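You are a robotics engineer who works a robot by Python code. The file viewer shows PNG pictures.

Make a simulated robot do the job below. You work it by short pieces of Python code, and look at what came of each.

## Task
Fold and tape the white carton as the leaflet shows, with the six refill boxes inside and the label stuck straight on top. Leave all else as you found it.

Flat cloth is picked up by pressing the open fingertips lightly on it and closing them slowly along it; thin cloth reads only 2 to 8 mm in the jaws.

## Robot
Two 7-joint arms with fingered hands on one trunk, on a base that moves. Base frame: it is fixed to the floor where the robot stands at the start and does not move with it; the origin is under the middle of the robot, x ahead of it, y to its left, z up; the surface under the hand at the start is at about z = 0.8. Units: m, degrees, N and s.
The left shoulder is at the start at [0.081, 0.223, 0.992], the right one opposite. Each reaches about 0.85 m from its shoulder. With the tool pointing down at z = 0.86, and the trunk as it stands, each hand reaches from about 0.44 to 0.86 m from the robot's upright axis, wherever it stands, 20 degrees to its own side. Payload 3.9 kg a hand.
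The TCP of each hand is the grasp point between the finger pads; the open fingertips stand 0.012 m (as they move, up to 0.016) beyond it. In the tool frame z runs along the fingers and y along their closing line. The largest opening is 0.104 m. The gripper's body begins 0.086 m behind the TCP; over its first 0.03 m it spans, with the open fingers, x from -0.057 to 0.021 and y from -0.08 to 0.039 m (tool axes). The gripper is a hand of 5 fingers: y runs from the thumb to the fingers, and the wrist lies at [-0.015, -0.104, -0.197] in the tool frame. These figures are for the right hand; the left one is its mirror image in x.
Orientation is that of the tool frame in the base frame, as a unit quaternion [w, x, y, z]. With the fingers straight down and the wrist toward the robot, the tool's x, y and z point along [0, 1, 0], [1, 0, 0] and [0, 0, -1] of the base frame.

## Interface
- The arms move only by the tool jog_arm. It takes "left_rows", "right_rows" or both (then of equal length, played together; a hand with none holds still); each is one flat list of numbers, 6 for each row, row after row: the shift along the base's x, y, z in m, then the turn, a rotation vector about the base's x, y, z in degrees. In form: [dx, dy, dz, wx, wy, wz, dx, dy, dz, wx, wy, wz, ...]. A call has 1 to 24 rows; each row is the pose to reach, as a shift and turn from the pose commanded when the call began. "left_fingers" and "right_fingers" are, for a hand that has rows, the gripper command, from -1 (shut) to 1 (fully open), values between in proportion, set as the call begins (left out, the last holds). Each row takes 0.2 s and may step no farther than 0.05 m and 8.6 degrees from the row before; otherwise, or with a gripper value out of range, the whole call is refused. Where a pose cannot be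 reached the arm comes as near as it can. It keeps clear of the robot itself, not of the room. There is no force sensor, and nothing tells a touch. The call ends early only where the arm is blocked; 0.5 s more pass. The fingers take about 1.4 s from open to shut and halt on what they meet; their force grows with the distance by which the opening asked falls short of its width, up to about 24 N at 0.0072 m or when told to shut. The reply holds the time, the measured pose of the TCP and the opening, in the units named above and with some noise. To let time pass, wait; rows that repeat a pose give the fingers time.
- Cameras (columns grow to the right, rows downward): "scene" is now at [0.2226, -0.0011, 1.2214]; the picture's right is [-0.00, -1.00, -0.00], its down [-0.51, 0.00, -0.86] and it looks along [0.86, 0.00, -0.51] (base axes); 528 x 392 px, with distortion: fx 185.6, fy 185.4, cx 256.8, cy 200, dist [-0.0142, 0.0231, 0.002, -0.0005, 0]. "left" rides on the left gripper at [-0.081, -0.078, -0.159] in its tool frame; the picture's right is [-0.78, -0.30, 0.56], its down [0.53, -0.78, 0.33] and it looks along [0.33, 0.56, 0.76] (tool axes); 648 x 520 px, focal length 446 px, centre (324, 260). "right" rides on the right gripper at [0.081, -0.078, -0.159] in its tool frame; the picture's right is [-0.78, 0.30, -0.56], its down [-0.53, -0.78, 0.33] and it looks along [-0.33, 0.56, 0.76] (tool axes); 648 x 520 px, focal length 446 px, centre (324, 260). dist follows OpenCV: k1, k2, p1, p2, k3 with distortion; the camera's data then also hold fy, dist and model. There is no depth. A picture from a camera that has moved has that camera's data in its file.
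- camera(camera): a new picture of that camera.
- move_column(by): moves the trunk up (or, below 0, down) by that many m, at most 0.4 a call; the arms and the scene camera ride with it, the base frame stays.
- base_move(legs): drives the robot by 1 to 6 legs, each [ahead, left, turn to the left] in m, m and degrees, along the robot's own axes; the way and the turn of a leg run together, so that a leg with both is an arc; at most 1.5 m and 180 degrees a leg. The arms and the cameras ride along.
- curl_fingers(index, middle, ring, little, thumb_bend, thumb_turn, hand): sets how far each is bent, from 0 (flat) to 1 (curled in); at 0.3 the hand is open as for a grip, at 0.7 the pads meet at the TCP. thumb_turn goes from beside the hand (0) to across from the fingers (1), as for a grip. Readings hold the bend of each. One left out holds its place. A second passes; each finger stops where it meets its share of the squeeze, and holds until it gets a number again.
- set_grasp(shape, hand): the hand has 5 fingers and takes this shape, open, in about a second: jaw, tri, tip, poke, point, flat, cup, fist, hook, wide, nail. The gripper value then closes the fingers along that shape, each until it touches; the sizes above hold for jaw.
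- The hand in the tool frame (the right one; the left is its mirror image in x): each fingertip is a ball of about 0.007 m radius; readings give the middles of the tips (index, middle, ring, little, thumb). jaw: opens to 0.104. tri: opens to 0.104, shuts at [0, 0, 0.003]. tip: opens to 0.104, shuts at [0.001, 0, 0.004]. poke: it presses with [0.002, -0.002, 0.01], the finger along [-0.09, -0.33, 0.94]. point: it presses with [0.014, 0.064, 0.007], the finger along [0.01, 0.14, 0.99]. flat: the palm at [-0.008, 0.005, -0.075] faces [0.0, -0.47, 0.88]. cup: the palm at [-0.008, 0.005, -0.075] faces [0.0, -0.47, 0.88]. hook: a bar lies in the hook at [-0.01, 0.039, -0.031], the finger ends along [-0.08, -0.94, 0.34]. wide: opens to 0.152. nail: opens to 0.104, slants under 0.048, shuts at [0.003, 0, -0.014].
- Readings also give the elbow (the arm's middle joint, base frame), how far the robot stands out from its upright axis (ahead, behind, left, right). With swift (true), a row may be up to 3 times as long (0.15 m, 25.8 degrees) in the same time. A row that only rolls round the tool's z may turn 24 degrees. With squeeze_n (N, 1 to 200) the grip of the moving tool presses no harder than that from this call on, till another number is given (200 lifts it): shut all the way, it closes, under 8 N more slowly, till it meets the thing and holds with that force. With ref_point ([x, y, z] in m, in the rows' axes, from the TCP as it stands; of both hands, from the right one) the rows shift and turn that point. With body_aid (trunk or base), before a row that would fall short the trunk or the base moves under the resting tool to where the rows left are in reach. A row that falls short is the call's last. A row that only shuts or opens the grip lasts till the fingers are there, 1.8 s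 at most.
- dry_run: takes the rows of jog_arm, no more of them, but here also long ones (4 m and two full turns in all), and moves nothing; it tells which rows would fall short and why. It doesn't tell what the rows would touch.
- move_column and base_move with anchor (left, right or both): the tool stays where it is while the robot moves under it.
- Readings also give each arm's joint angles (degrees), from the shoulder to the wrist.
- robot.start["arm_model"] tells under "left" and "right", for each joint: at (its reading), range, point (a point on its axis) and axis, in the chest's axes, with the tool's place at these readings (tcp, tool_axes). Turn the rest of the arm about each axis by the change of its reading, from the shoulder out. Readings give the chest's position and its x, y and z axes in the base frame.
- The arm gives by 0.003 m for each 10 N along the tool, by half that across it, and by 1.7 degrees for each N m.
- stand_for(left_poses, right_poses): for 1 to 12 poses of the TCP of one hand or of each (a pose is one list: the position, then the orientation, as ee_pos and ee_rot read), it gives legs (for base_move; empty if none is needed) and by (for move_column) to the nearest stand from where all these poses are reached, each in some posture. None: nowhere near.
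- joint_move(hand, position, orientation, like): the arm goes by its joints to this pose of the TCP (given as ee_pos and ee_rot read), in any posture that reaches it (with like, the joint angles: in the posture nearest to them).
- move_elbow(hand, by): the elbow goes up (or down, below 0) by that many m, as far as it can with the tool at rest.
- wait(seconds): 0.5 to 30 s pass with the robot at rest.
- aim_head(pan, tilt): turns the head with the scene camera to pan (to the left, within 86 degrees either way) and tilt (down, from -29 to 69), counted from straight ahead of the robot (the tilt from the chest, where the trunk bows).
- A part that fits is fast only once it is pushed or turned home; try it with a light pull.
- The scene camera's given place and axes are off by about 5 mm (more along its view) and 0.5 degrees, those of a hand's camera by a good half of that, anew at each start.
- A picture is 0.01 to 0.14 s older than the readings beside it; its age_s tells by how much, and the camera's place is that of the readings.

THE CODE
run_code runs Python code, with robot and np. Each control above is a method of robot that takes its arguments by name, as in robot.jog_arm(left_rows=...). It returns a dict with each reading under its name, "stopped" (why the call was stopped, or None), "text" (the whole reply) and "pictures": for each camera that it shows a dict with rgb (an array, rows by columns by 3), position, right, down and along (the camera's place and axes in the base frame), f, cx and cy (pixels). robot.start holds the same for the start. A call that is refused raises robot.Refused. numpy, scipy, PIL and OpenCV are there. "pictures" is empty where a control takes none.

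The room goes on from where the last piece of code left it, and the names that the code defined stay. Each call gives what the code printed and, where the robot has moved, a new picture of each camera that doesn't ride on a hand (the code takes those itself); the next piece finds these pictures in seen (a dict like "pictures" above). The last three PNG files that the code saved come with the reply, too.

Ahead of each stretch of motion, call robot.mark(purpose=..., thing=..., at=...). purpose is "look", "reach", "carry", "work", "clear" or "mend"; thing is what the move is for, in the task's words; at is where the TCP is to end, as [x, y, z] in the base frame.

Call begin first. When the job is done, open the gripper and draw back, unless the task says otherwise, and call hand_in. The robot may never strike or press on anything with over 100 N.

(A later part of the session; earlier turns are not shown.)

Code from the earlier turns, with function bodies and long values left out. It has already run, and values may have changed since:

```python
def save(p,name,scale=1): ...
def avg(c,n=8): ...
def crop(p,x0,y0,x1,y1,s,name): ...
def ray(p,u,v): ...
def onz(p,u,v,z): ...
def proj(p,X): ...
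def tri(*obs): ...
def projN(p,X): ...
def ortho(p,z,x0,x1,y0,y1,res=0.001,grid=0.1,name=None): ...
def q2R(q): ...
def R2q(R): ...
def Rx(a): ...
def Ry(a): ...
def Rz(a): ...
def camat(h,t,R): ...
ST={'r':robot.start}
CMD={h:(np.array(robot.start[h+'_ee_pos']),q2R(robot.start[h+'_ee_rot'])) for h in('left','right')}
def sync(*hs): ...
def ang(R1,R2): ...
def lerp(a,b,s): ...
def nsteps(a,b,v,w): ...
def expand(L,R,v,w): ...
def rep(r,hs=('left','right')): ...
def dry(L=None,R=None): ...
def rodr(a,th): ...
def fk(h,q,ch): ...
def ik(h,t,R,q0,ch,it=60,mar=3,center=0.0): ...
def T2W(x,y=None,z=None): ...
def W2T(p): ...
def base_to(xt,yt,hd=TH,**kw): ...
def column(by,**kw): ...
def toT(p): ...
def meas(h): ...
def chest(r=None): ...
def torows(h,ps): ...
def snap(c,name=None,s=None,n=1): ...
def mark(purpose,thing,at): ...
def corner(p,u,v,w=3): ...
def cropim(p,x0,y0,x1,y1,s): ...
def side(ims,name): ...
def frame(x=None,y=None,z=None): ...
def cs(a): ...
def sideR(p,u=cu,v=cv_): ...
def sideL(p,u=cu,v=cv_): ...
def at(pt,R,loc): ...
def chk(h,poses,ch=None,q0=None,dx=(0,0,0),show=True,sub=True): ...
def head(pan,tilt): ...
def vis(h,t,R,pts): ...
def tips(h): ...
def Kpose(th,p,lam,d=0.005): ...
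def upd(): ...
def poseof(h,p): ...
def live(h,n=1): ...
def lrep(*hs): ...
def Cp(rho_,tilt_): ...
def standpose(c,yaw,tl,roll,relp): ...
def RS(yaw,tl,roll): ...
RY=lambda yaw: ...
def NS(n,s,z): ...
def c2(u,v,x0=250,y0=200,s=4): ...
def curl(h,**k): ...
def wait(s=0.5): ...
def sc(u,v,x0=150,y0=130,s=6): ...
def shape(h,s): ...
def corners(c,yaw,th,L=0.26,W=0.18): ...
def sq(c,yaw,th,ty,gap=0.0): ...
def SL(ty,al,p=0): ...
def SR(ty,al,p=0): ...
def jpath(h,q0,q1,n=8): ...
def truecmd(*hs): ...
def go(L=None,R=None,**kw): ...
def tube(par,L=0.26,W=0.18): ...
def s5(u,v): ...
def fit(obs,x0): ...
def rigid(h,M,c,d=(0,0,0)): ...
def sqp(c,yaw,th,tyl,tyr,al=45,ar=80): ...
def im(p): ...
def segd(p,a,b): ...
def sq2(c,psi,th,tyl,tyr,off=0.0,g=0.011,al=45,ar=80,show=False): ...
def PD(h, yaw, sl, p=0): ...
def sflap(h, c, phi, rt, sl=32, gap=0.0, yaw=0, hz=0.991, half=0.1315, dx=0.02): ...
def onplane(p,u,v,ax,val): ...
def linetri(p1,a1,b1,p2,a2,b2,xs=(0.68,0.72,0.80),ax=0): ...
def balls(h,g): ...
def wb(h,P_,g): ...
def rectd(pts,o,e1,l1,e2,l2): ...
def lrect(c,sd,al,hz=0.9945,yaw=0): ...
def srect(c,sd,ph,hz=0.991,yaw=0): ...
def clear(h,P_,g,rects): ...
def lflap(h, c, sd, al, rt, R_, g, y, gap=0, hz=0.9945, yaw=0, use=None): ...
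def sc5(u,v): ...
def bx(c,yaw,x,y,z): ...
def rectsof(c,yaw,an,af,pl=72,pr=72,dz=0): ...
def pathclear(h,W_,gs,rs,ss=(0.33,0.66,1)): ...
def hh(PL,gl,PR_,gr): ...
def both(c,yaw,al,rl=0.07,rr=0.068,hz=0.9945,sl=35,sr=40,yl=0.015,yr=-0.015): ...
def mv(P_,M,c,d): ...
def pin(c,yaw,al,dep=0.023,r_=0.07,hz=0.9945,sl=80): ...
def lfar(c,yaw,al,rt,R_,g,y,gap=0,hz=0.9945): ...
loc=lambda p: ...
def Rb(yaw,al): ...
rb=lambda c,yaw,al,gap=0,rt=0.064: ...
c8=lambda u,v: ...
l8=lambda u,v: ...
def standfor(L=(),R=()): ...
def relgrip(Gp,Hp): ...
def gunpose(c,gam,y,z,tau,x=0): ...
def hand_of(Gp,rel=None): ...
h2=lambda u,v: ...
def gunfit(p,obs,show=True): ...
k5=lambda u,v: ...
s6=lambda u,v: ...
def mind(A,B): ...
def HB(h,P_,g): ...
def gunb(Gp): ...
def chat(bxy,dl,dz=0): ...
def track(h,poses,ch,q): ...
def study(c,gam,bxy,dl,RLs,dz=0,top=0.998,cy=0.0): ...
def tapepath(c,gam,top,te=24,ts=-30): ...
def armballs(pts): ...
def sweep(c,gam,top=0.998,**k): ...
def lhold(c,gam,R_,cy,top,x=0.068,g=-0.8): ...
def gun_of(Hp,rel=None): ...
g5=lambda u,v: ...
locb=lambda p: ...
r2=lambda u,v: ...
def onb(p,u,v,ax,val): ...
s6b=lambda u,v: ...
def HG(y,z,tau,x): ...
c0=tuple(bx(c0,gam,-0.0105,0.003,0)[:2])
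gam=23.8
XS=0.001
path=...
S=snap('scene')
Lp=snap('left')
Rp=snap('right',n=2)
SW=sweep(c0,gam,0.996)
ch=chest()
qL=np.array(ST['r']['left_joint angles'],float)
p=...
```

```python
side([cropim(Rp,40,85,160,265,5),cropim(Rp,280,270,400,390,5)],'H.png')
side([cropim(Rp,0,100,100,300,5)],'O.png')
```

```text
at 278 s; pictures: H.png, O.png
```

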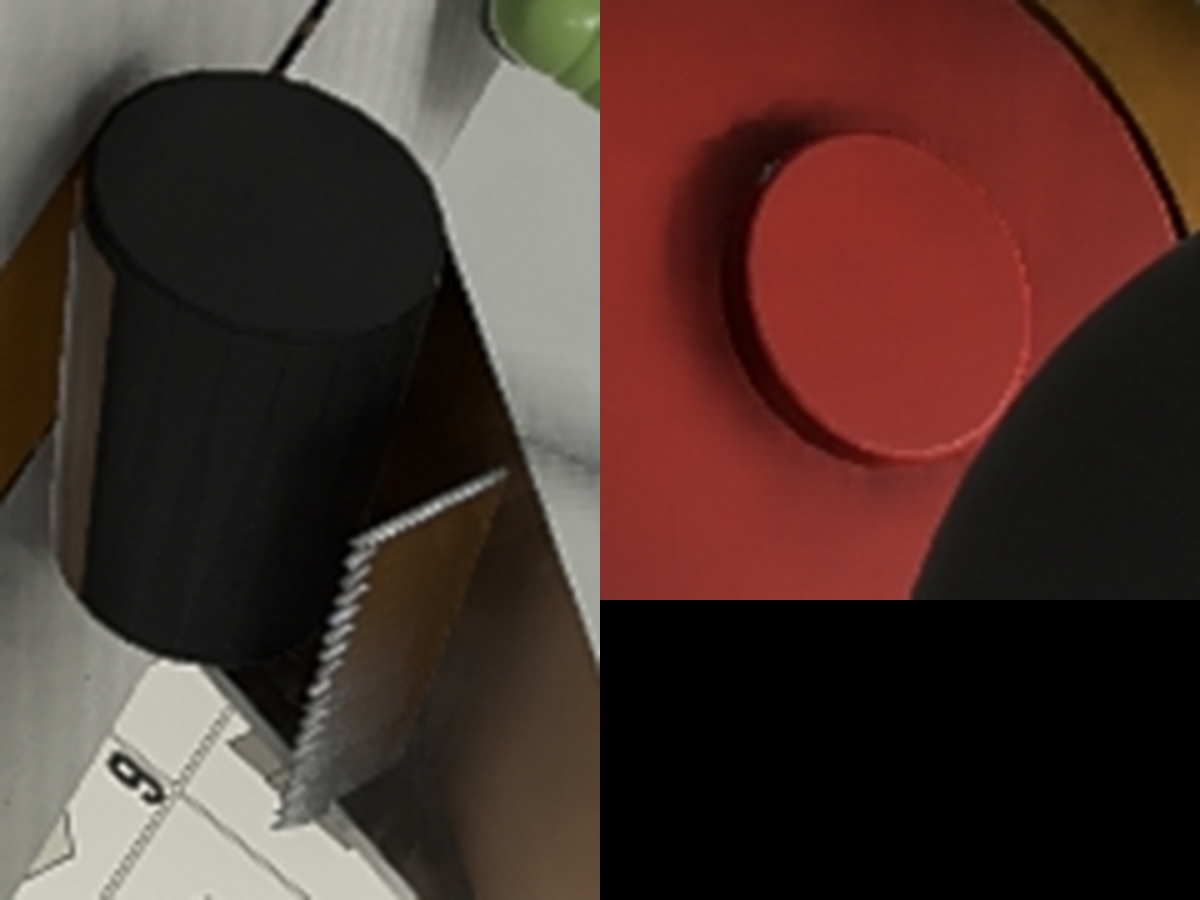

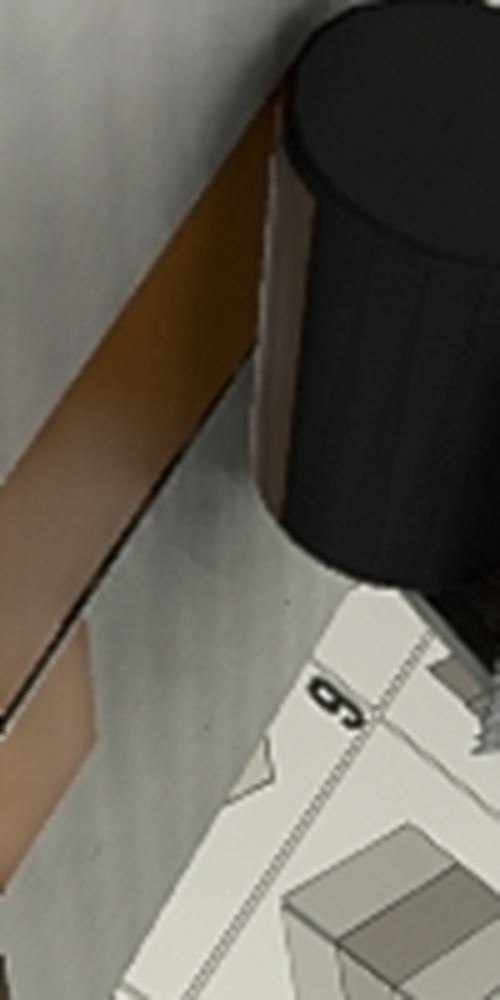

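```python
Gn,RELn=gunfit(Rp,dict(roller=g5(269,206),btip=g5(353,544),bbot=g5(280,826),broot=g5(506,472),knob=k5(889,296)))
print('roller',locb(Gn[0]),'axis (box frame)',(Rz(-gam)@Gn[1][:,2]).round(3),'n',(Rz(-gam)@Gn[1][:,0]).round(3))
print('far half end',onb(Rp,82/5-.4,100+620/5-.4,2,0.996),onb(Rp,96/5-.4,100+740/5-.4,2,0.996),'near edge',onb(Rp,0,100+480/5,2,0.996),onb(Rp,280/5,100+85/5,2,0.996))
print('seam by right',onb(Rp,0,100+725/5,2,0.996),onb(Rp,50,170,2,0.996),onb(Rp,96,99,2,0.996),onb(Rp,160,0,2,0.996))
print('seam tri',[locb(p) for p in linetri(Lp,(293,366),(524,266),Rp,(0,245),(160,0),xs=(-0.1,0.0,0.05),ax=1)])
print('far hinge tri',[locb(p) for p in linetri(Lp,(290,211),(500,103),Rp,(24,298),(70,218),xs=(-0.1,0.0),ax=1)])
```

```text
gun shift mm [ 3.1  1.5 -3. ] turn deg (n,l,a) [ -3.2 -10.5   0.3] res [ 0.3 -0.2 -0.4 -0.5 -0.1 -0.2 -0.1  1.   0.3 -0.2]
roller [-0.0011 -0.0819  1.0072] axis (box frame) [-1.     0.008  0.027] n [-0.023  0.333 -0.943]
far half end [ 0.0052 -0.1146  0.996 ] [ 0.027  -0.1147  0.996 ] near edge [-0.0252 -0.121   0.996 ] [-0.0255 -0.0842  0.996 ]
seam by right [ 0.0033 -0.1254  0.996 ] [ 0.0036 -0.0883  0.996 ] [ 0.0023 -0.0456  0.996 ] [-0.0003  0.0338  0.996 ]
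seam tri [array([ 0.0021, -0.1039,  0.9962]), array([0.0029, 0.005 , 0.9953]), array([0.0033, 0.0595, 0.9949])]
far hinge tri [array([ 0.0978, -0.1461,  0.9948]), array([ 0.0951, -0.0356,  0.9945])]
at 278 s; pictures: none, as the robot has not moved
```

```python
REL=RELn; c0=tuple(bx(c0,gam,0.0028,0.001,0)[:2])
SW=sweep(c0,gam,0.996)
for ty,sl,p,cy,x in((-10,20,-35,0.05,0.074),(5,15,-40,0.05,0.074),(15,10,-42,0.05,0.072),(10,22,-38,0.05,0.076),(15,10,-42,0.08,0.072)):
    PL=lhold(c0,gam,SL(ty,sl,p),cy,0.995,x); o=f'{ty,sl,p,cy} hand {mind(SW,HB("left",PL,-0.8))*1000:.0f}'
    for q0 in([140,20,-140,80,-50,55,-120.],[110,20,-120,80,-55,55,-120.],[95,30,-100,80,-70,60,-120.]):
        q,ep,er,pts=ik('left',*PL,np.array(q0),ch,mar=5); o+=f' | e{ep*1000+er:.0f} el {pts[3].round(2)} q3 {q[2]:.0f} arm {mind(SW,armballs(pts))*1000:.0f}'
    print(o)
PL=lhold(c0,gam,SL(15,10,-42),0.06,0.995,0.072)
WL=[(CMD['left'][0]+[0,0,0.018],CMD['left'][1]),(PL[0]+[0,0,0.018],PL[1]),(PL[0]+[0,0,0.006],PL[1])]
pathclear('left',WL,[0.25,0.25,-0.8,-0.8],rectsof(c0,gam,90,90,90,90),(0.33,0.66,1))
r=dry(L=WL)
```

```text
(-10, 20, -35, 0.05) hand 6 | e0 el [0.64 0.36 1.37] q3 -136 arm 47 | e0 el [0.64 0.38 1.34] q3 -124 arm 32 | e0 el [0.65 0.4  1.28] q3 -104 arm 12
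(5, 15, -40, 0.05) hand 11 | e0 el [0.64 0.34 1.38] q3 -139 arm 47 | e0 el [0.65 0.36 1.35] q3 -127 arm 33 | e0 el [0.65 0.39 1.29] q3 -107 arm 10
(15, 10, -42, 0.05) hand 15 | e0 el [0.63 0.34 1.39] q3 -141 arm 48 | e0 el [0.64 0.36 1.36] q3 -131 arm 39 | e0 el [0.65 0.39 1.3 ] q3 -110 arm 14
(10, 22, -38, 0.05) hand 14 | e0 el [0.63 0.37 1.38] q3 -140 arm 52 | e0 el [0.64 0.39 1.35] q3 -129 arm 43 | e0 el [0.64 0.42 1.29] q3 -108 arm 23
(15, 10, -42, 0.08) hand 13 | e0 el [0.63 0.37 1.39] q3 -141 arm 55 | e0 el [0.64 0.39 1.37] q3 -132 arm 50 | e0 el [0.64 0.42 1.3 ] q3 -111 arm 28
l 0 0.33 near:-4(ttip) far:-4(rtip) sl:-1(rtip) sr:45(itip)
l 0 0.66 near:2(ttip) far:1(rtip) sl:5(rtip) sr:47(itip)
l 0 1 near:8(ttip) far:8(rtip) sl:11(rtip) sr:49(itip)
l 1 0.33 near:21(ttip) far:4(mtip) sl:8(rtip) sr:56(itip)
l 1 0.66 near:37(ttip) far:8(mtip) sl:11(mtip) sr:68(itip)
l 1 1 near:64(ttip) far:17(mtip) sl:21(mtip) sr:80(idip)
l 2 0.33 near:62(ttip) far:13(mtip) sl:17(mtip) sr:79(idip)
l 2 0.66 near:59(ttip) far:9(mtip) sl:13(mtip) sr:77(idip)
l 2 1 near:57(ttip) far:5(mtip) sl:9(mtip) sr:76(idip)
every row is in reach
left fingertips at the last pose, as now bent (base frame): [[0.747, -0.162, 0.998], [0.75, -0.145, 0.994], [0.757, -0.13, 0.99], [0.764, -0.114, 0.997], [0.697, -0.147, 1.043]]
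at 278 s; pictures: scene
```

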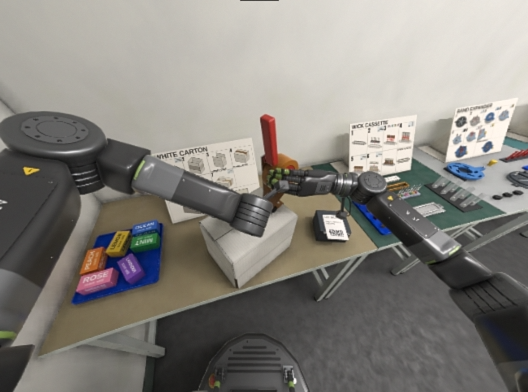

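```python
PL=lhold(c0,gam,SL(10,22,-38),0.062,0.995,0.074)
WL=[(CMD['left'][0]+[0,0,0.028],CMD['left'][1]),(PL[0]+[0,0,0.024],PL[1]),(PL[0]+[0,0,0.008],PL[1])]
XS=0.0
mark('work','tape on the bottom seam',HG(-0.082,1.003,-20,XS)[0])
go(R=[HG(-0.082,1.003,-20,-0.002)],v=0.004,quiet=True)
mark('reach','white carton',PL[0])
go(L=WL[:1],v=0.012,quiet=True)
go(L=WL[1:],lf=-0.8,v=[0.02,0.01],w=6)
print(W2T(ST['r']['left_elbow']),ST['r']['left_bend'])
S=snap('scene'); Lp=snap('left'); Rp=snap('right',n=2)
side([im(Lp),im(Rp)],'H.png')
print('roller',locb(gun_of(live('right',2))[0]),[locb(t_) for t_ in tips('left')])
```

```text
t 283.1
 left: pos [0.7357 0.0603 1.0289] err [0.  1.2 0. ]mm 0.1deg w=0.0118 q=[93.1, 41.7, -100.9, 96.2, -83.8, 59.2, -101.0]
[0.6396 0.4374 1.2758] [0.66, 0.66, 0.66, 0.66, 0.66, 1.0]
roller [-0.0003 -0.0802  1.0039] [array([0.0653, 0.0327, 1.0219]), array([0.0702, 0.0482, 1.0161]), array([0.0772, 0.0624, 1.0113]), array([0.0894, 0.077 , 1.0128]), array([0.0497, 0.0481, 1.034 ])]
at 283 s; pictures: scene, H.png
```

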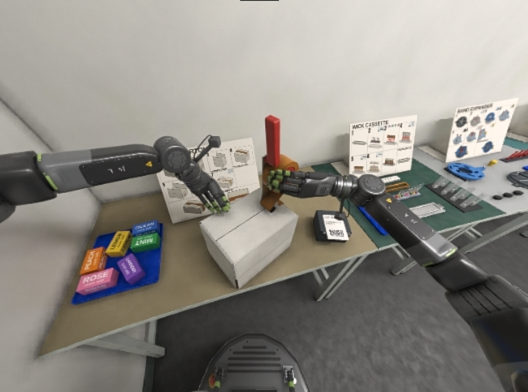

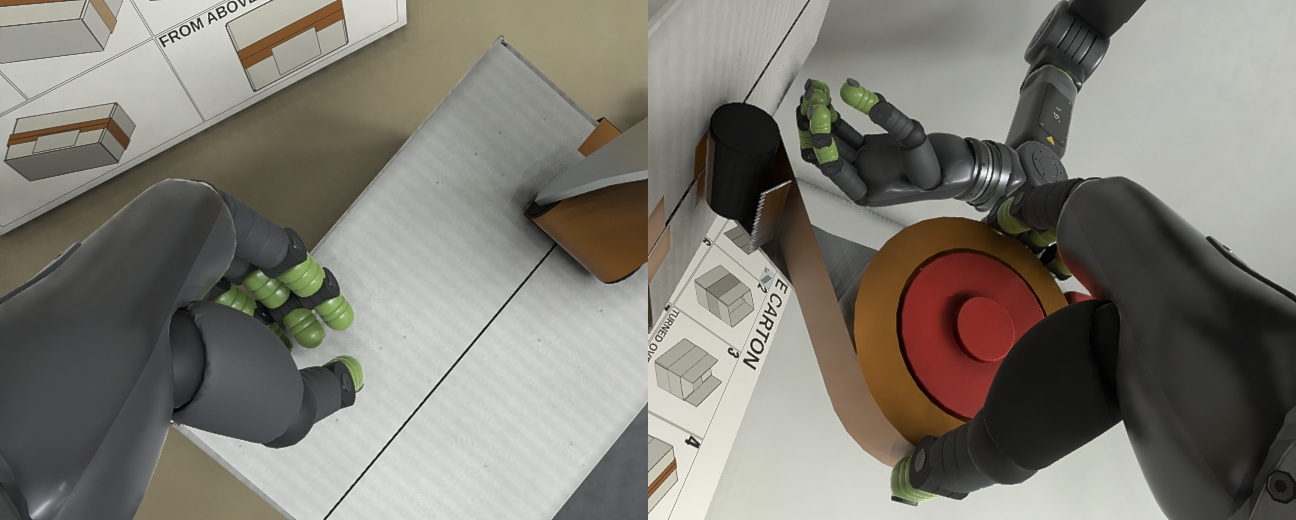

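```python
side([cropim(Rp,0,90,120,300,4),cropim(Lp,490,90,648,300,4)],'H.png')
side([cropim(S,185,160,345,300,6)],'S.png')
print('seam',[locb(onz(Lp,*uv,0.993)) for uv in((325,519),(555,244))],'B',locb(onz(Lp,502,38,0.99)),'A',locb(onz(Lp,172,423,0.99)))
```

```text
seam [array([0.0006, 0.115 , 0.993 ]), array([ 0.0012, -0.0697,  0.993 ])] B [ 0.0927 -0.1341  0.99  ] A [0.0912 0.1285 0.99  ]
at 283 s; pictures: H.png, S.png
```

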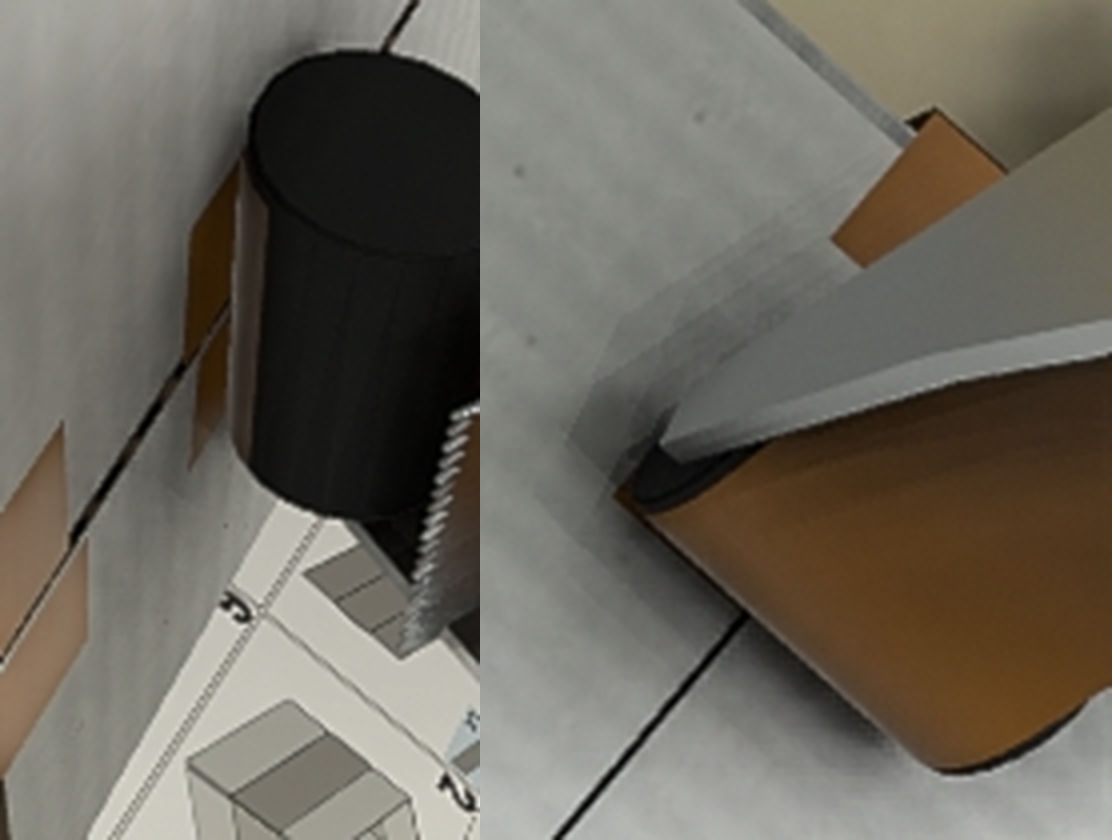

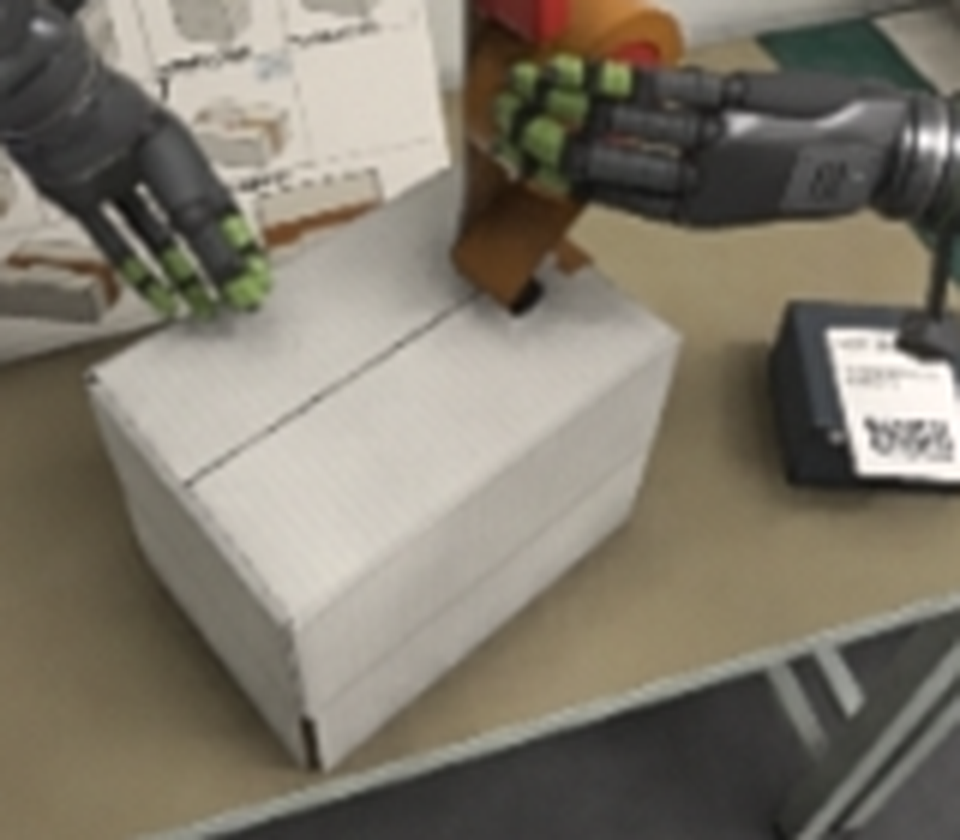

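```python
mark('reach','white carton',CMD['left'][0]-[0,0,0.014])
r=robot.move_elbow(hand='left',by=0.06); ST['r']=r; print(W2T(r['left_elbow']),r['left_joint angles'],r['stopped'])
k_=CMD['left']; sync('left'); truecmd('left'); print((CMD['left'][0]-k_[0]).round(4),ang(CMD['left'][1],k_[1]))
go(L=[(k_[0]+Rz(gam)@[-0.004,0,-0.0145],k_[1])],v=0.005,quiet=True)
mark('mend','tape on the bottom seam',HG(-0.112,1.0015,-22,-0.001)[0])
go(R=[HG(-0.112,1.0015,-22,-0.001)],v=0.006,w=3,quiet=True)
mark('work','tape on the bottom seam',HG(-0.02,1.0015,-6,0)[0])
go(R=[HG(-0.02,1.0015,-6,0)],v=0.007,w=3)
S=snap('scene'); Lp=snap('left'); Rp=snap('right',n=2)
side([im(Lp),im(Rp)],'H.png'); side([cropim(S,185,160,345,300,6)],'S.png')
print('roller',locb(gun_of(live('right',2))[0]),[locb(t_) for t_ in tips('left')],W2T(ST['r']['left_elbow'])); lrep('left','right')
```

```text
[0.6368 0.4173 1.3385] [107.0, 37.3, -121.8, 96.2, -71.5, 46.4, -104.2] None
left cmd shift [-0.3 -0.5 -0.3] 5
[-0.0005 -0.0003 -0.0004] 0.08814081482850532
t 290.8
 right: pos [ 0.6987 -0.0426  1.1245] err [ 0.  -0.5  1.8]mm 0.4deg w=0.1003 q=[46.3, 46.4, -53.8, 111.4, -60.1, 31.0, 32.8]
roller [ 0.0002 -0.0217  1.004 ] [array([0.0615, 0.0303, 1.0117]), array([0.0665, 0.0458, 1.0059]), array([0.0715, 0.0605, 1.0002]), array([0.0857, 0.0746, 1.0028]), array([0.0459, 0.0457, 1.0237])] [0.6409 0.4151 1.3322]
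 live left [0.7328 0.058  1.0193] err [0.8 0.5 5. ] 0.34 bend [0.66, 0.66, 0.66, 0.66, 0.65, 1.0] 
   tips [[0.741, 0.0502, 1.0124], [0.7393, 0.0664, 1.0065], [0.7205, 0.058, 1.0244]]
 live right [ 0.6999 -0.0422  1.1233] err [ 1.2 -0.1  0.6] 0.43 bend [0.31, 0.31, 0.34, 0.31, 0.37, 0.97] 
   tips [[0.6757, 0.0119, 1.111], [0.6806, 0.014, 1.128], [0.7253, -0.0937, 1.1295]]
at 291 s; pictures: scene, H.png, S.png
```

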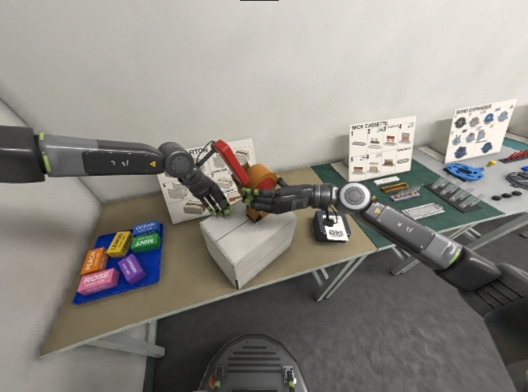

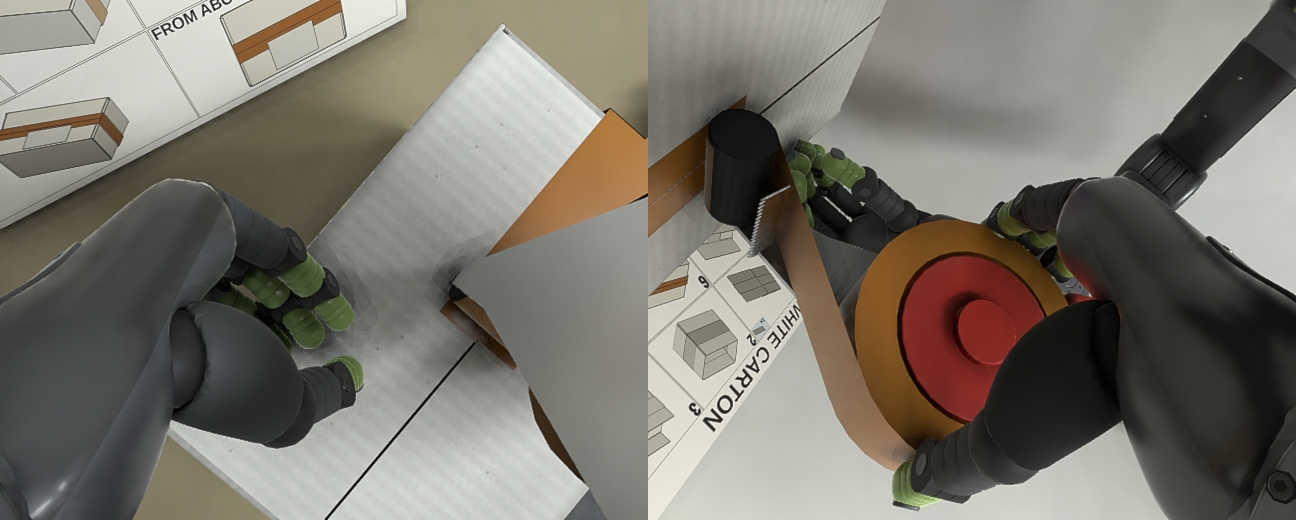

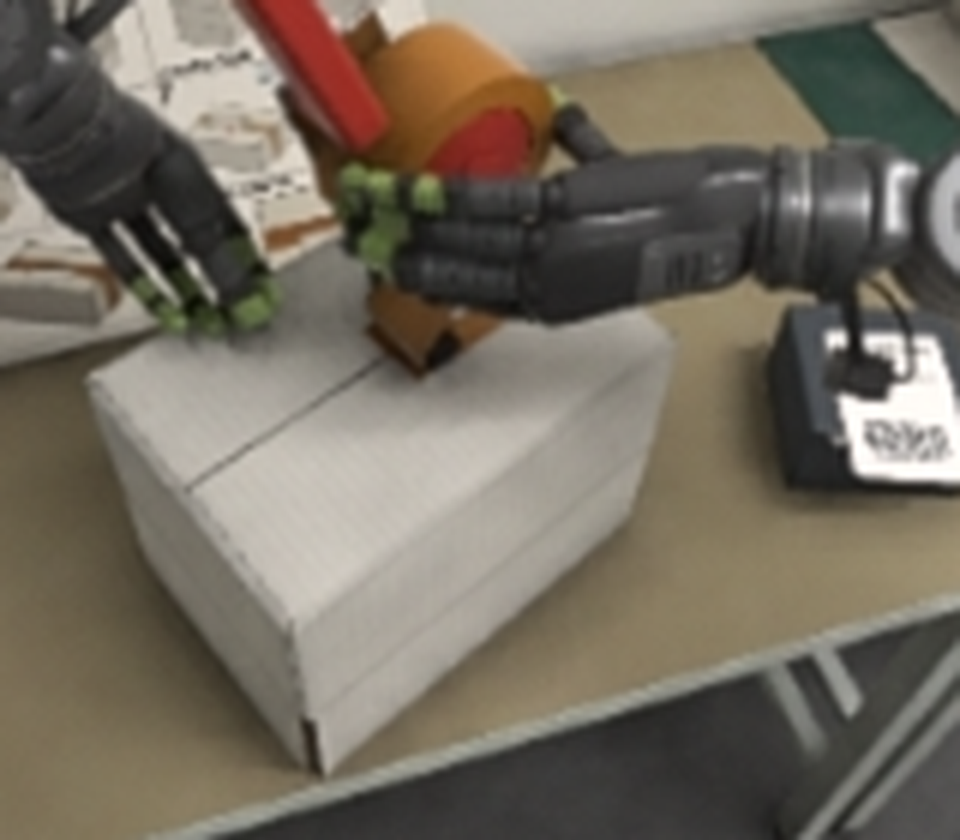

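```python
import cv2
def gunauto(p,ref,refobs,show=True):
    # follow the gun's marks from a reference picture by patch matching
    out={}
    a=cv2.cvtColor(ref['rgb'],cv2.COLOR_RGB2GRAY).astype(np.float32); b=cv2.cvtColor(p['rgb'],cv2.COLOR_RGB2GRAY).astype(np.float32)
    return out
side([cropim(Rp,40,85,160,265,5),cropim(Rp,280,270,400,390,5)],'H.png')
print('seam',[locb(onz(Lp,*uv,0.993)) for uv in((326,519),(475,343))],'B',locb(onz(Lp,504,26,0.99)),'A',locb(onz(Lp,172,433,0.99)),'left edge',locb(onz(Lp,272,519,0.99)))
```

```text
seam [array([-0.0011,  0.111 ,  0.993 ]), array([-0.0014, -0.0018,  0.993 ])] B [ 0.091  -0.1334  0.99  ] A [0.083  0.1283 0.99  ] left edge [0.0182 0.129  0.99  ]
at 291 s; pictures: H.png
```

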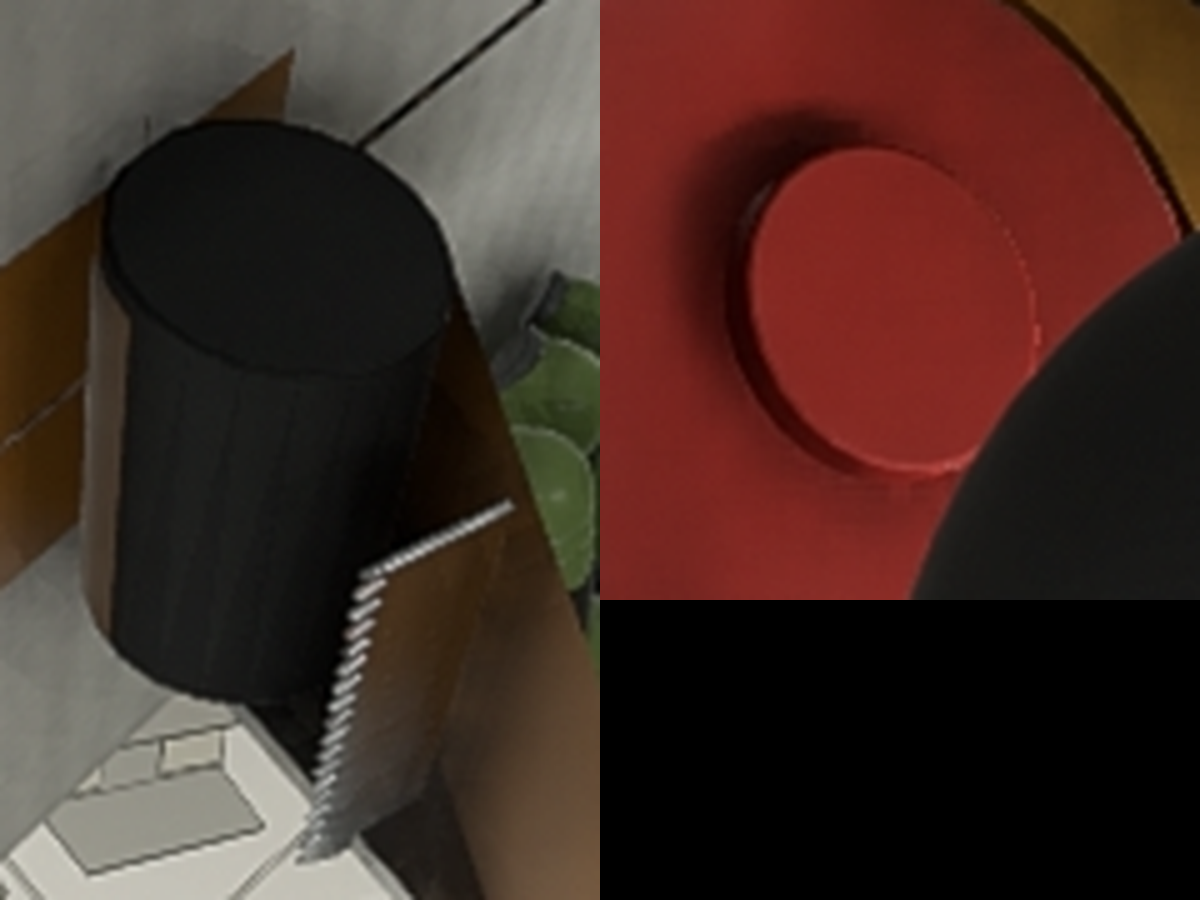

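```python
Gn,REL=gunfit(Rp,dict(roller=g5(280,248),btip=g5(363,577),bbot=g5(302,860),broot=g5(513,505),knob=k5(893,308)))
print('roller',locb(Gn[0]),'axis',(Rz(-gam)@Gn[1][:,2]).round(3),'n',(Rz(-gam)@Gn[1][:,0]).round(3))
OFF=np.array([0.001,0.0005,-0.001])
ks=[(0.05,1.0015,8),(0.118,1.0015,20),(0.130,1.001,22),(0.1375,0.996,23),(0.1405,0.988,24),(0.1405,0.94,25),(0.146,0.94,5),(0.16,0.935,-20)]
path=[HG(*k,-0.001) for k in ks]
Lh=HB('left',live('left'),-0.8); La=armballs(fk('left',np.array(ST['r']['left_joint angles'],float),chest())[2])
cur=CMD['right']
for k,P_ in zip(ks,path):
    d1=[];d2=[]
    for s in(0.33,0.66,1):
        Hp=lerp(cur,P_,s); A_=np.vstack([gunb(gun_of(Hp)),HB('right',Hp,1)]); d1.append(mind(A_,Lh)); d2.append(mind(A_,La))
    print(k,round(min(d1)*1000),round(min(d2)*1000)); cur=P_
r=dry(R=path); _=chk('right',path)
```

```text
gun shift mm [ 1.6  1.3 -3.9] turn deg (n,l,a) [-3.3 -8.8  0.5] res [ 0.4  0.1 -0.5 -0.6 -0.1 -0.3 -0.1  1.   0.4 -0.1]
roller [ 0.0044 -0.0215  1.006 ] axis [-1.     0.008 -0.027] n [ 0.028  0.103 -0.994]
(0.05, 1.0015, 8) 6 54
(0.118, 1.0015, 20) 16 55
(0.13, 1.001, 22) 53 51
(0.1375, 0.996, 23) 63 51
(0.1405, 0.988, 24) 66 55
(0.1405, 0.94, 25) 70 75
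(0.146, 0.94, 5) 44 75
(0.16, 0.935, -20) 17 55
every row is in reach
right fingertips at the last pose, as now bent (base frame): [[0.627, -0.036, 1.049], [0.633, -0.039, 1.065], [0.632, -0.046, 1.081], [0.611, -0.047, 1.099], [0.644, -0.152, 1.037]]
r 0 [  59   41  -72  125 -114   26   81] err 0mm 0.0deg elbow [ 0.36 -0.37  1.14] wrist [ 0.52 -0.11  1.19]
r 1 [  47   21  -65  131 -142   56   89] err 0mm 0.0deg elbow [ 0.4  -0.27  1.06] wrist [ 0.48 -0.01  1.2 ]
r 2 [  44   17  -65  132 -145   61   88] err 0mm 0.0deg elbow [ 0.4  -0.25  1.05] wrist [0.47 0.   1.2 ]
r 3 [  42   15  -65  132 -148   63   86] err 0mm 0.0deg elbow [ 0.4  -0.24  1.04] wrist [0.46 0.01 1.2 ]
r 4 [  40   14  -65  131 -150   64   85] err 0mm 0.0deg elbow [ 0.39 -0.23  1.03] wrist [0.46 0.02 1.19]
r 5 [  31   15  -66  128 -154   59   77] err 0mm 0.0deg elbow [ 0.35 -0.22  1.  ] wrist [0.46 0.02 1.14]
r 6 [  23   19  -52  125 -132   45   69] err 0mm 0.0deg elbow [ 0.31 -0.24  0.99] wrist [ 0.48 -0.04  1.12]
r 7 [ 21  27 -50 116 -89  26  47] err 0mm 0.0deg elbow [ 0.28 -0.27  0.99] wrist [ 0.51 -0.09  1.06]
at 291 s; pictures: scene
```

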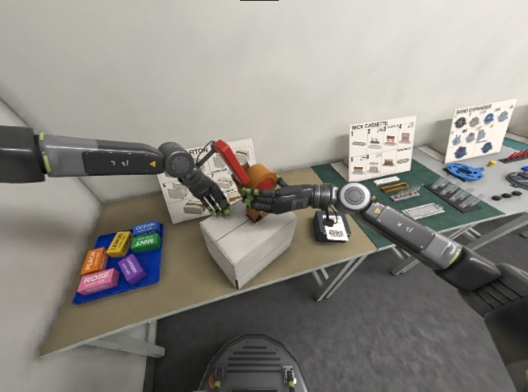

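```python
path=[HG(0.05,1.0025,8,0.0),HG(0.115,1.0025,20,0.0)]
mark('work','tape on the bottom seam',path[-1][0])
go(R=path,v=0.008,w=3)
S=snap('scene'); Lp=snap('left'); Rp=snap('right',n=2)
side([im(Lp),im(Rp)],'H.png'); side([cropim(S,185,160,345,300,6)],'S.png')
side([cropim(Rp,40,85,160,265,5),cropim(Rp,280,270,400,390,5)],'O.png')
print('roller',locb(gun_of(live('right',2))[0])); lrep('left','right')
```

```text
t 296.6
 right: pos [0.6224 0.1309 1.1175] err [0.9 0.8 1.6]mm 1.3deg w=0.1004 q=[55.6, 23.4, -71.7, 132.3, -144.0, 53.0, 97.7]
roller [0.0004 0.1122 1.0054]
 live left [0.732  0.0573 1.0202] err [-0.  -0.2  5.8] 0.31 bend [0.66, 0.66, 0.66, 0.66, 0.65, 1.0] 
   tips [[0.7402, 0.0495, 1.0132], [0.7384, 0.0656, 1.0074], [0.7197, 0.0573, 1.0252]]
 live right [0.6229 0.1307 1.1168] err [1.5 0.6 0.9] 1.38 bend [0.31, 0.31, 0.34, 0.31, 0.37, 0.97] 
   tips [[0.6033, 0.1735, 1.0789], [0.6056, 0.1828, 1.0939], [0.6442, 0.087, 1.1487]]
at 297 s; pictures: scene, H.png, S.png, O.png
```

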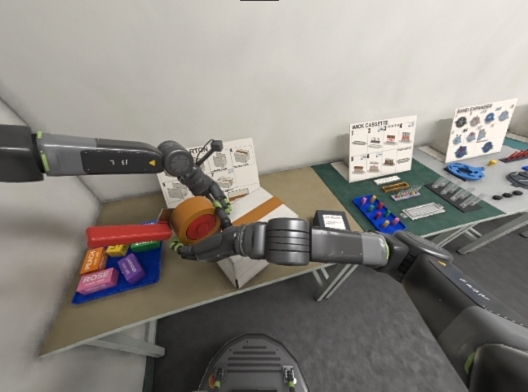

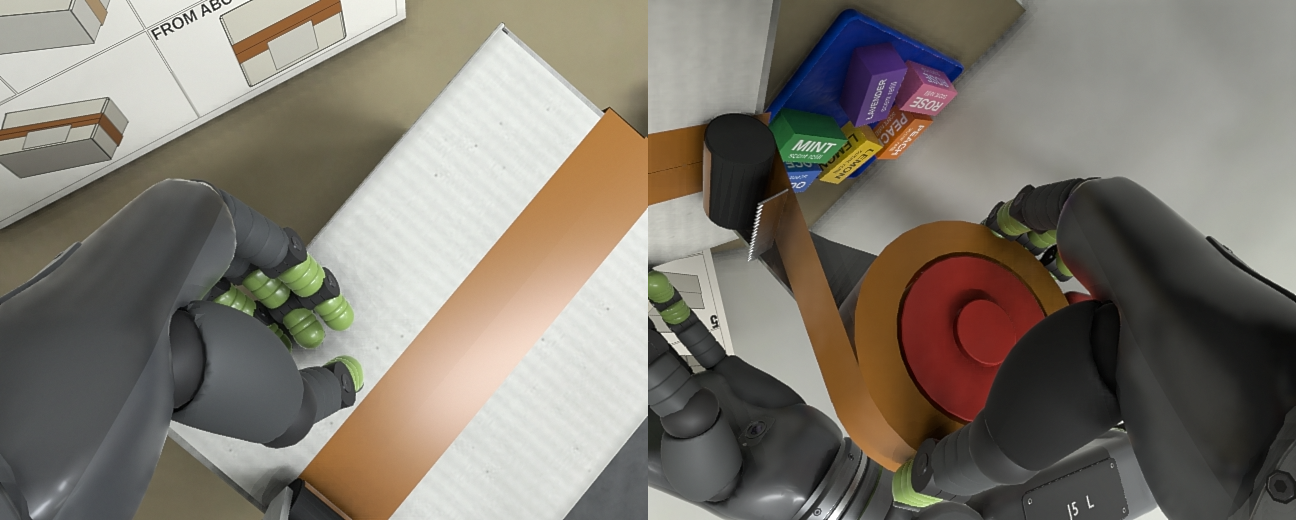

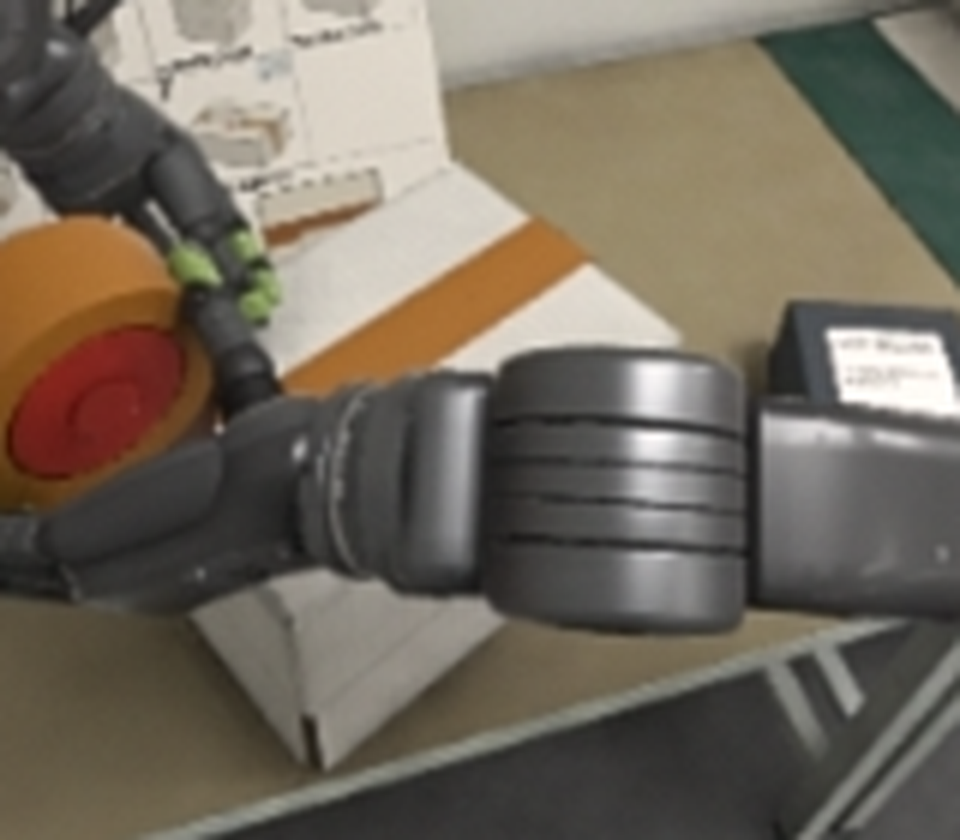

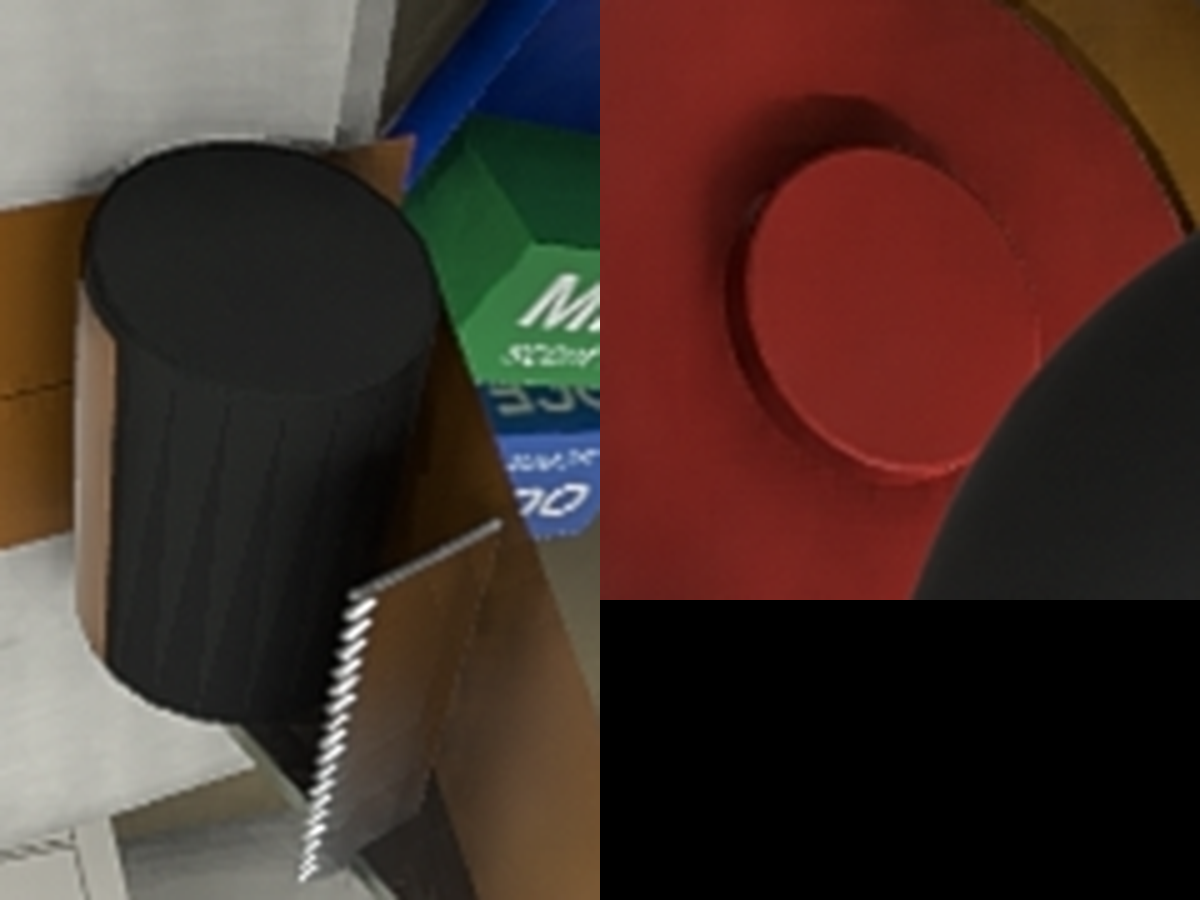

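```python
Gn,RELn=gunfit(Rp,dict(roller=g5(264,270),btip=g5(352,597),bbot=g5(303,880),broot=g5(502,523),knob=k5(892,310)))
print('roller',locb(Gn[0]),'axis',(Rz(-gam)@Gn[1][:,2]).round(3),'n',(Rz(-gam)@Gn[1][:,0]).round(3))
print('wall top',[onb(Rp,*g5(*uv),2,0.9895) for uv in((390,5),(378,130))],'flap end',onb(Rp,*g5(348,40),2,0.9935),'tape edges',onb(Rp,*g5(0,212),2,0.9935),onb(Rp,*g5(0,548),2,0.9935),'seam',onb(Rp,*g5(0,397),2,0.9935),'tape end',onb(Rp,*g5(413,135),2,0.9935))
```

```text
gun shift mm [ 1.3  1.1 -3.8] turn deg (n,l,a) [-3.  -7.9  0. ] res [ 0.7  0.2 -0.6 -0.5 -0.2 -0.5 -0.3  0.9  0.5 -0.2]
roller [0.0021 0.1113 1.0062] axis [-1.    -0.003 -0.015] n [ 0.015 -0.371 -0.929]
wall top [array([-0.0306,  0.1283,  0.9895]), array([-0.0156,  0.1292,  0.9895])] flap end [-0.0325  0.1227  0.9935] tape edges [-0.0193  0.0981  0.9935] [0.0286 0.0976 0.9935] seam [0.0047 0.0979 0.9935] tape end [-0.0197  0.1296  0.9935]
at 297 s; pictures: none, as the robot has not moved
```

```python
REL=RELn
path=[HG(*k,0.003) for k in((0.125,1.003,21),(0.132,0.9995,22),(0.1365,0.994,23),(0.138,0.987,24),(0.138,0.942,25))]
mark('work','tape on the bottom seam',path[-1][0])
go(R=path,v=0.006,w=3)
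S=snap('scene'); Lp=snap('left'); Rp=snap('right',n=2)
side([im(Lp),im(Rp)],'H.png'); side([cropim(S,165,160,325,300,6)],'S.png')
print('roller',locb(gun_of(live('right',2))[0])); lrep('left','right')
```

```text
t 300.6
 right: pos [0.6114 0.1652 1.0505] err [ 0.2  3.8 -0.9]mm 0.5deg w=0.1002 q=[48.0, 18.5, -79.3, 127.6, -157.1, 53.0, 97.4]
roller [0.0047 0.1408 0.9412]
 live left [0.7328 0.0589 1.0172] err [0.9 1.4 2.9] 0.37 bend [0.66, 0.66, 0.66, 0.66, 0.65, 1.0] 
   tips [[0.741, 0.0511, 1.0103], [0.7393, 0.0673, 1.0044], [0.7205, 0.0589, 1.0222]]
 live right [0.6137 0.1652 1.0498] err [ 2.5  3.9 -1.6] 0.58 bend [0.3, 0.3, 0.33, 0.31, 0.39, 0.97] 
   tips [[0.5936, 0.2071, 1.0078], [0.5956, 0.216, 1.023], [0.6367, 0.1234, 1.0824]]
at 301 s; pictures: scene, H.png, S.png
```

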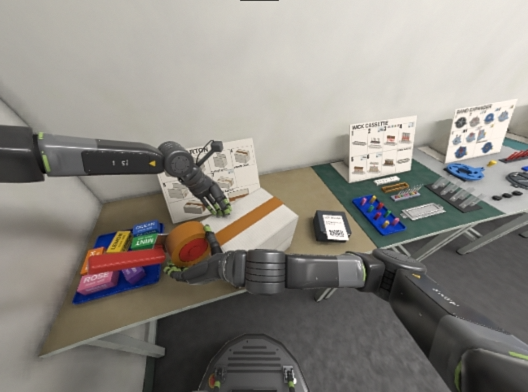

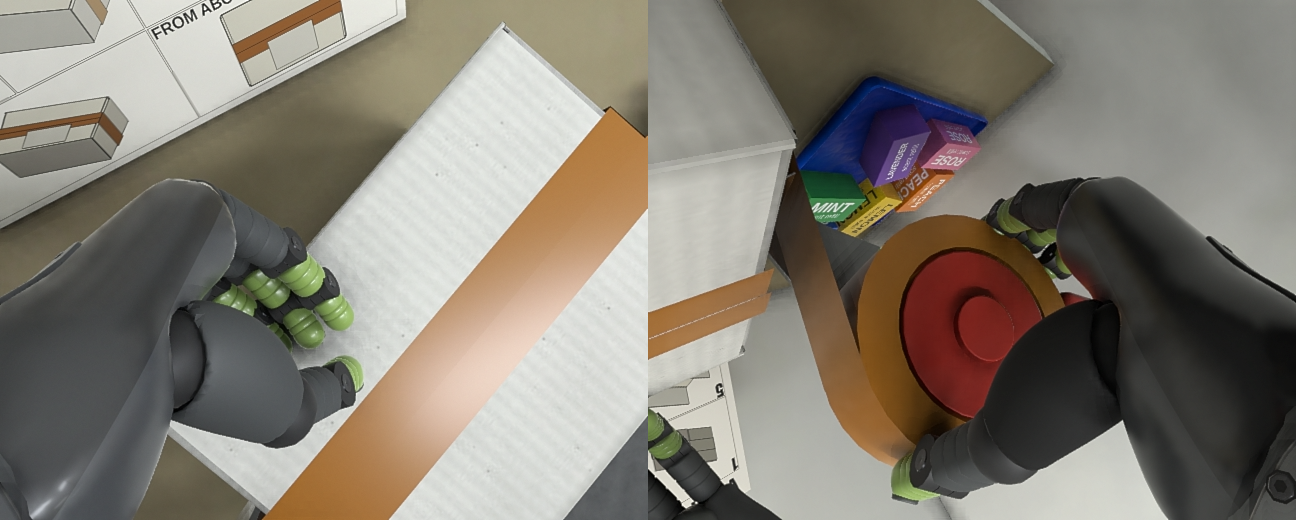

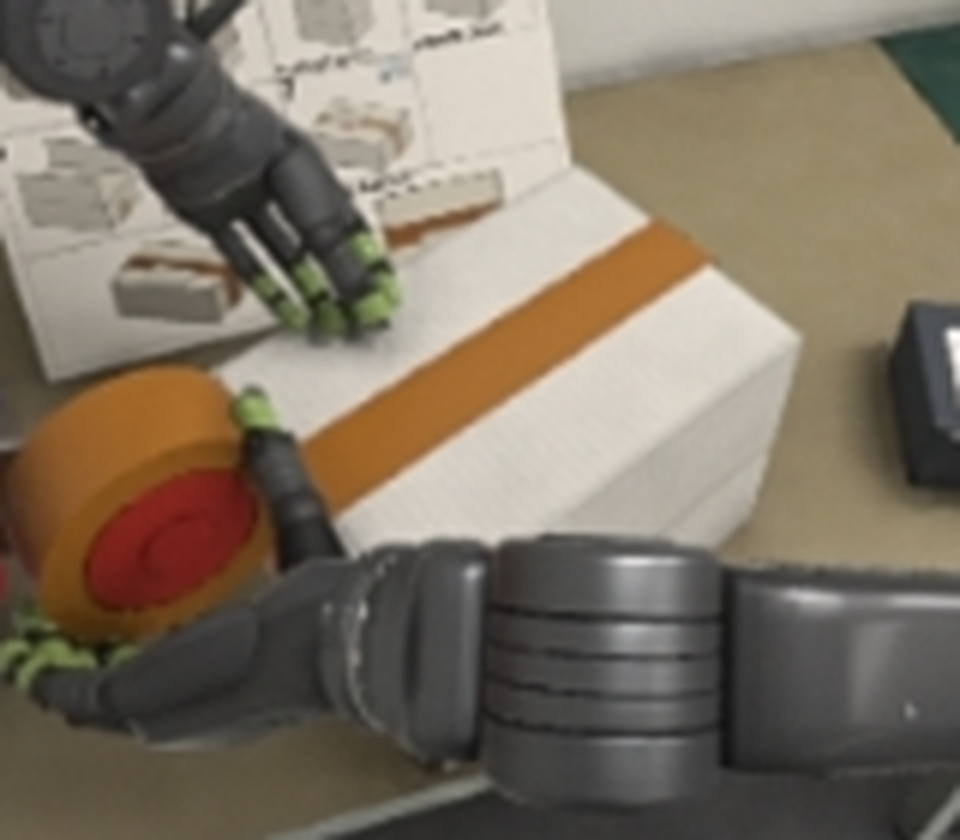

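```python
def cuty(tau,yb): co,si=cs(tau); return yb-(0.0219*si-0.0163*co)
path=[HG(0.138,0.934,24,0.003),HG(0.138,0.934,10,0.003),HG(cuty(2,0.1245),0.934,2,0.003),HG(cuty(-3,0.1245),0.934,-3,0.003)]
r=dry(R=path)
mark('work','tape on the bottom seam',path[-1][0])
go(R=path,v=0.006,w=3)
S=snap('scene'); Lp=snap('left'); Rp=snap('right',n=2)
side([im(Lp),im(Rp)],'H.png')
print('roller',locb(gun_of(live('right',2))[0])); lrep('left','right')
```

```text
every row is in reach
right fingertips at the last pose, as now bent (base frame): [[0.629, -0.019, 1.037], [0.635, -0.018, 1.054], [0.633, -0.02, 1.071], [0.612, -0.018, 1.089], [0.647, -0.134, 1.059]]
t 303.3
 right: pos [0.629  0.1192 1.0563] err [-3.4  5.9  3.1]mm 1.0deg w=0.1002 q=[45.8, 32.7, -76.1, 122.8, -137.7, 18.7, 98.8]
roller [0.0024 0.1509 0.9378]
 live left [0.7323 0.0578 1.0196] err [0.3 0.3 5.3] 0.63 bend [0.66, 0.66, 0.65, 0.66, 0.65, 1.0] 
   tips [[0.7405, 0.0499, 1.0127], [0.7388, 0.0661, 1.0068], [0.72, 0.0578, 1.0246]]
 live right [0.6297 0.1202 1.0558] err [-2.6  6.9  2.7] 0.82 bend [0.3, 0.3, 0.33, 0.31, 0.39, 0.97] 
   tips [[0.6034, 0.1754, 1.042], [0.6091, 0.1769, 1.0593], [0.6556, 0.0709, 1.0616]]
at 303 s; pictures: scene, H.png
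```

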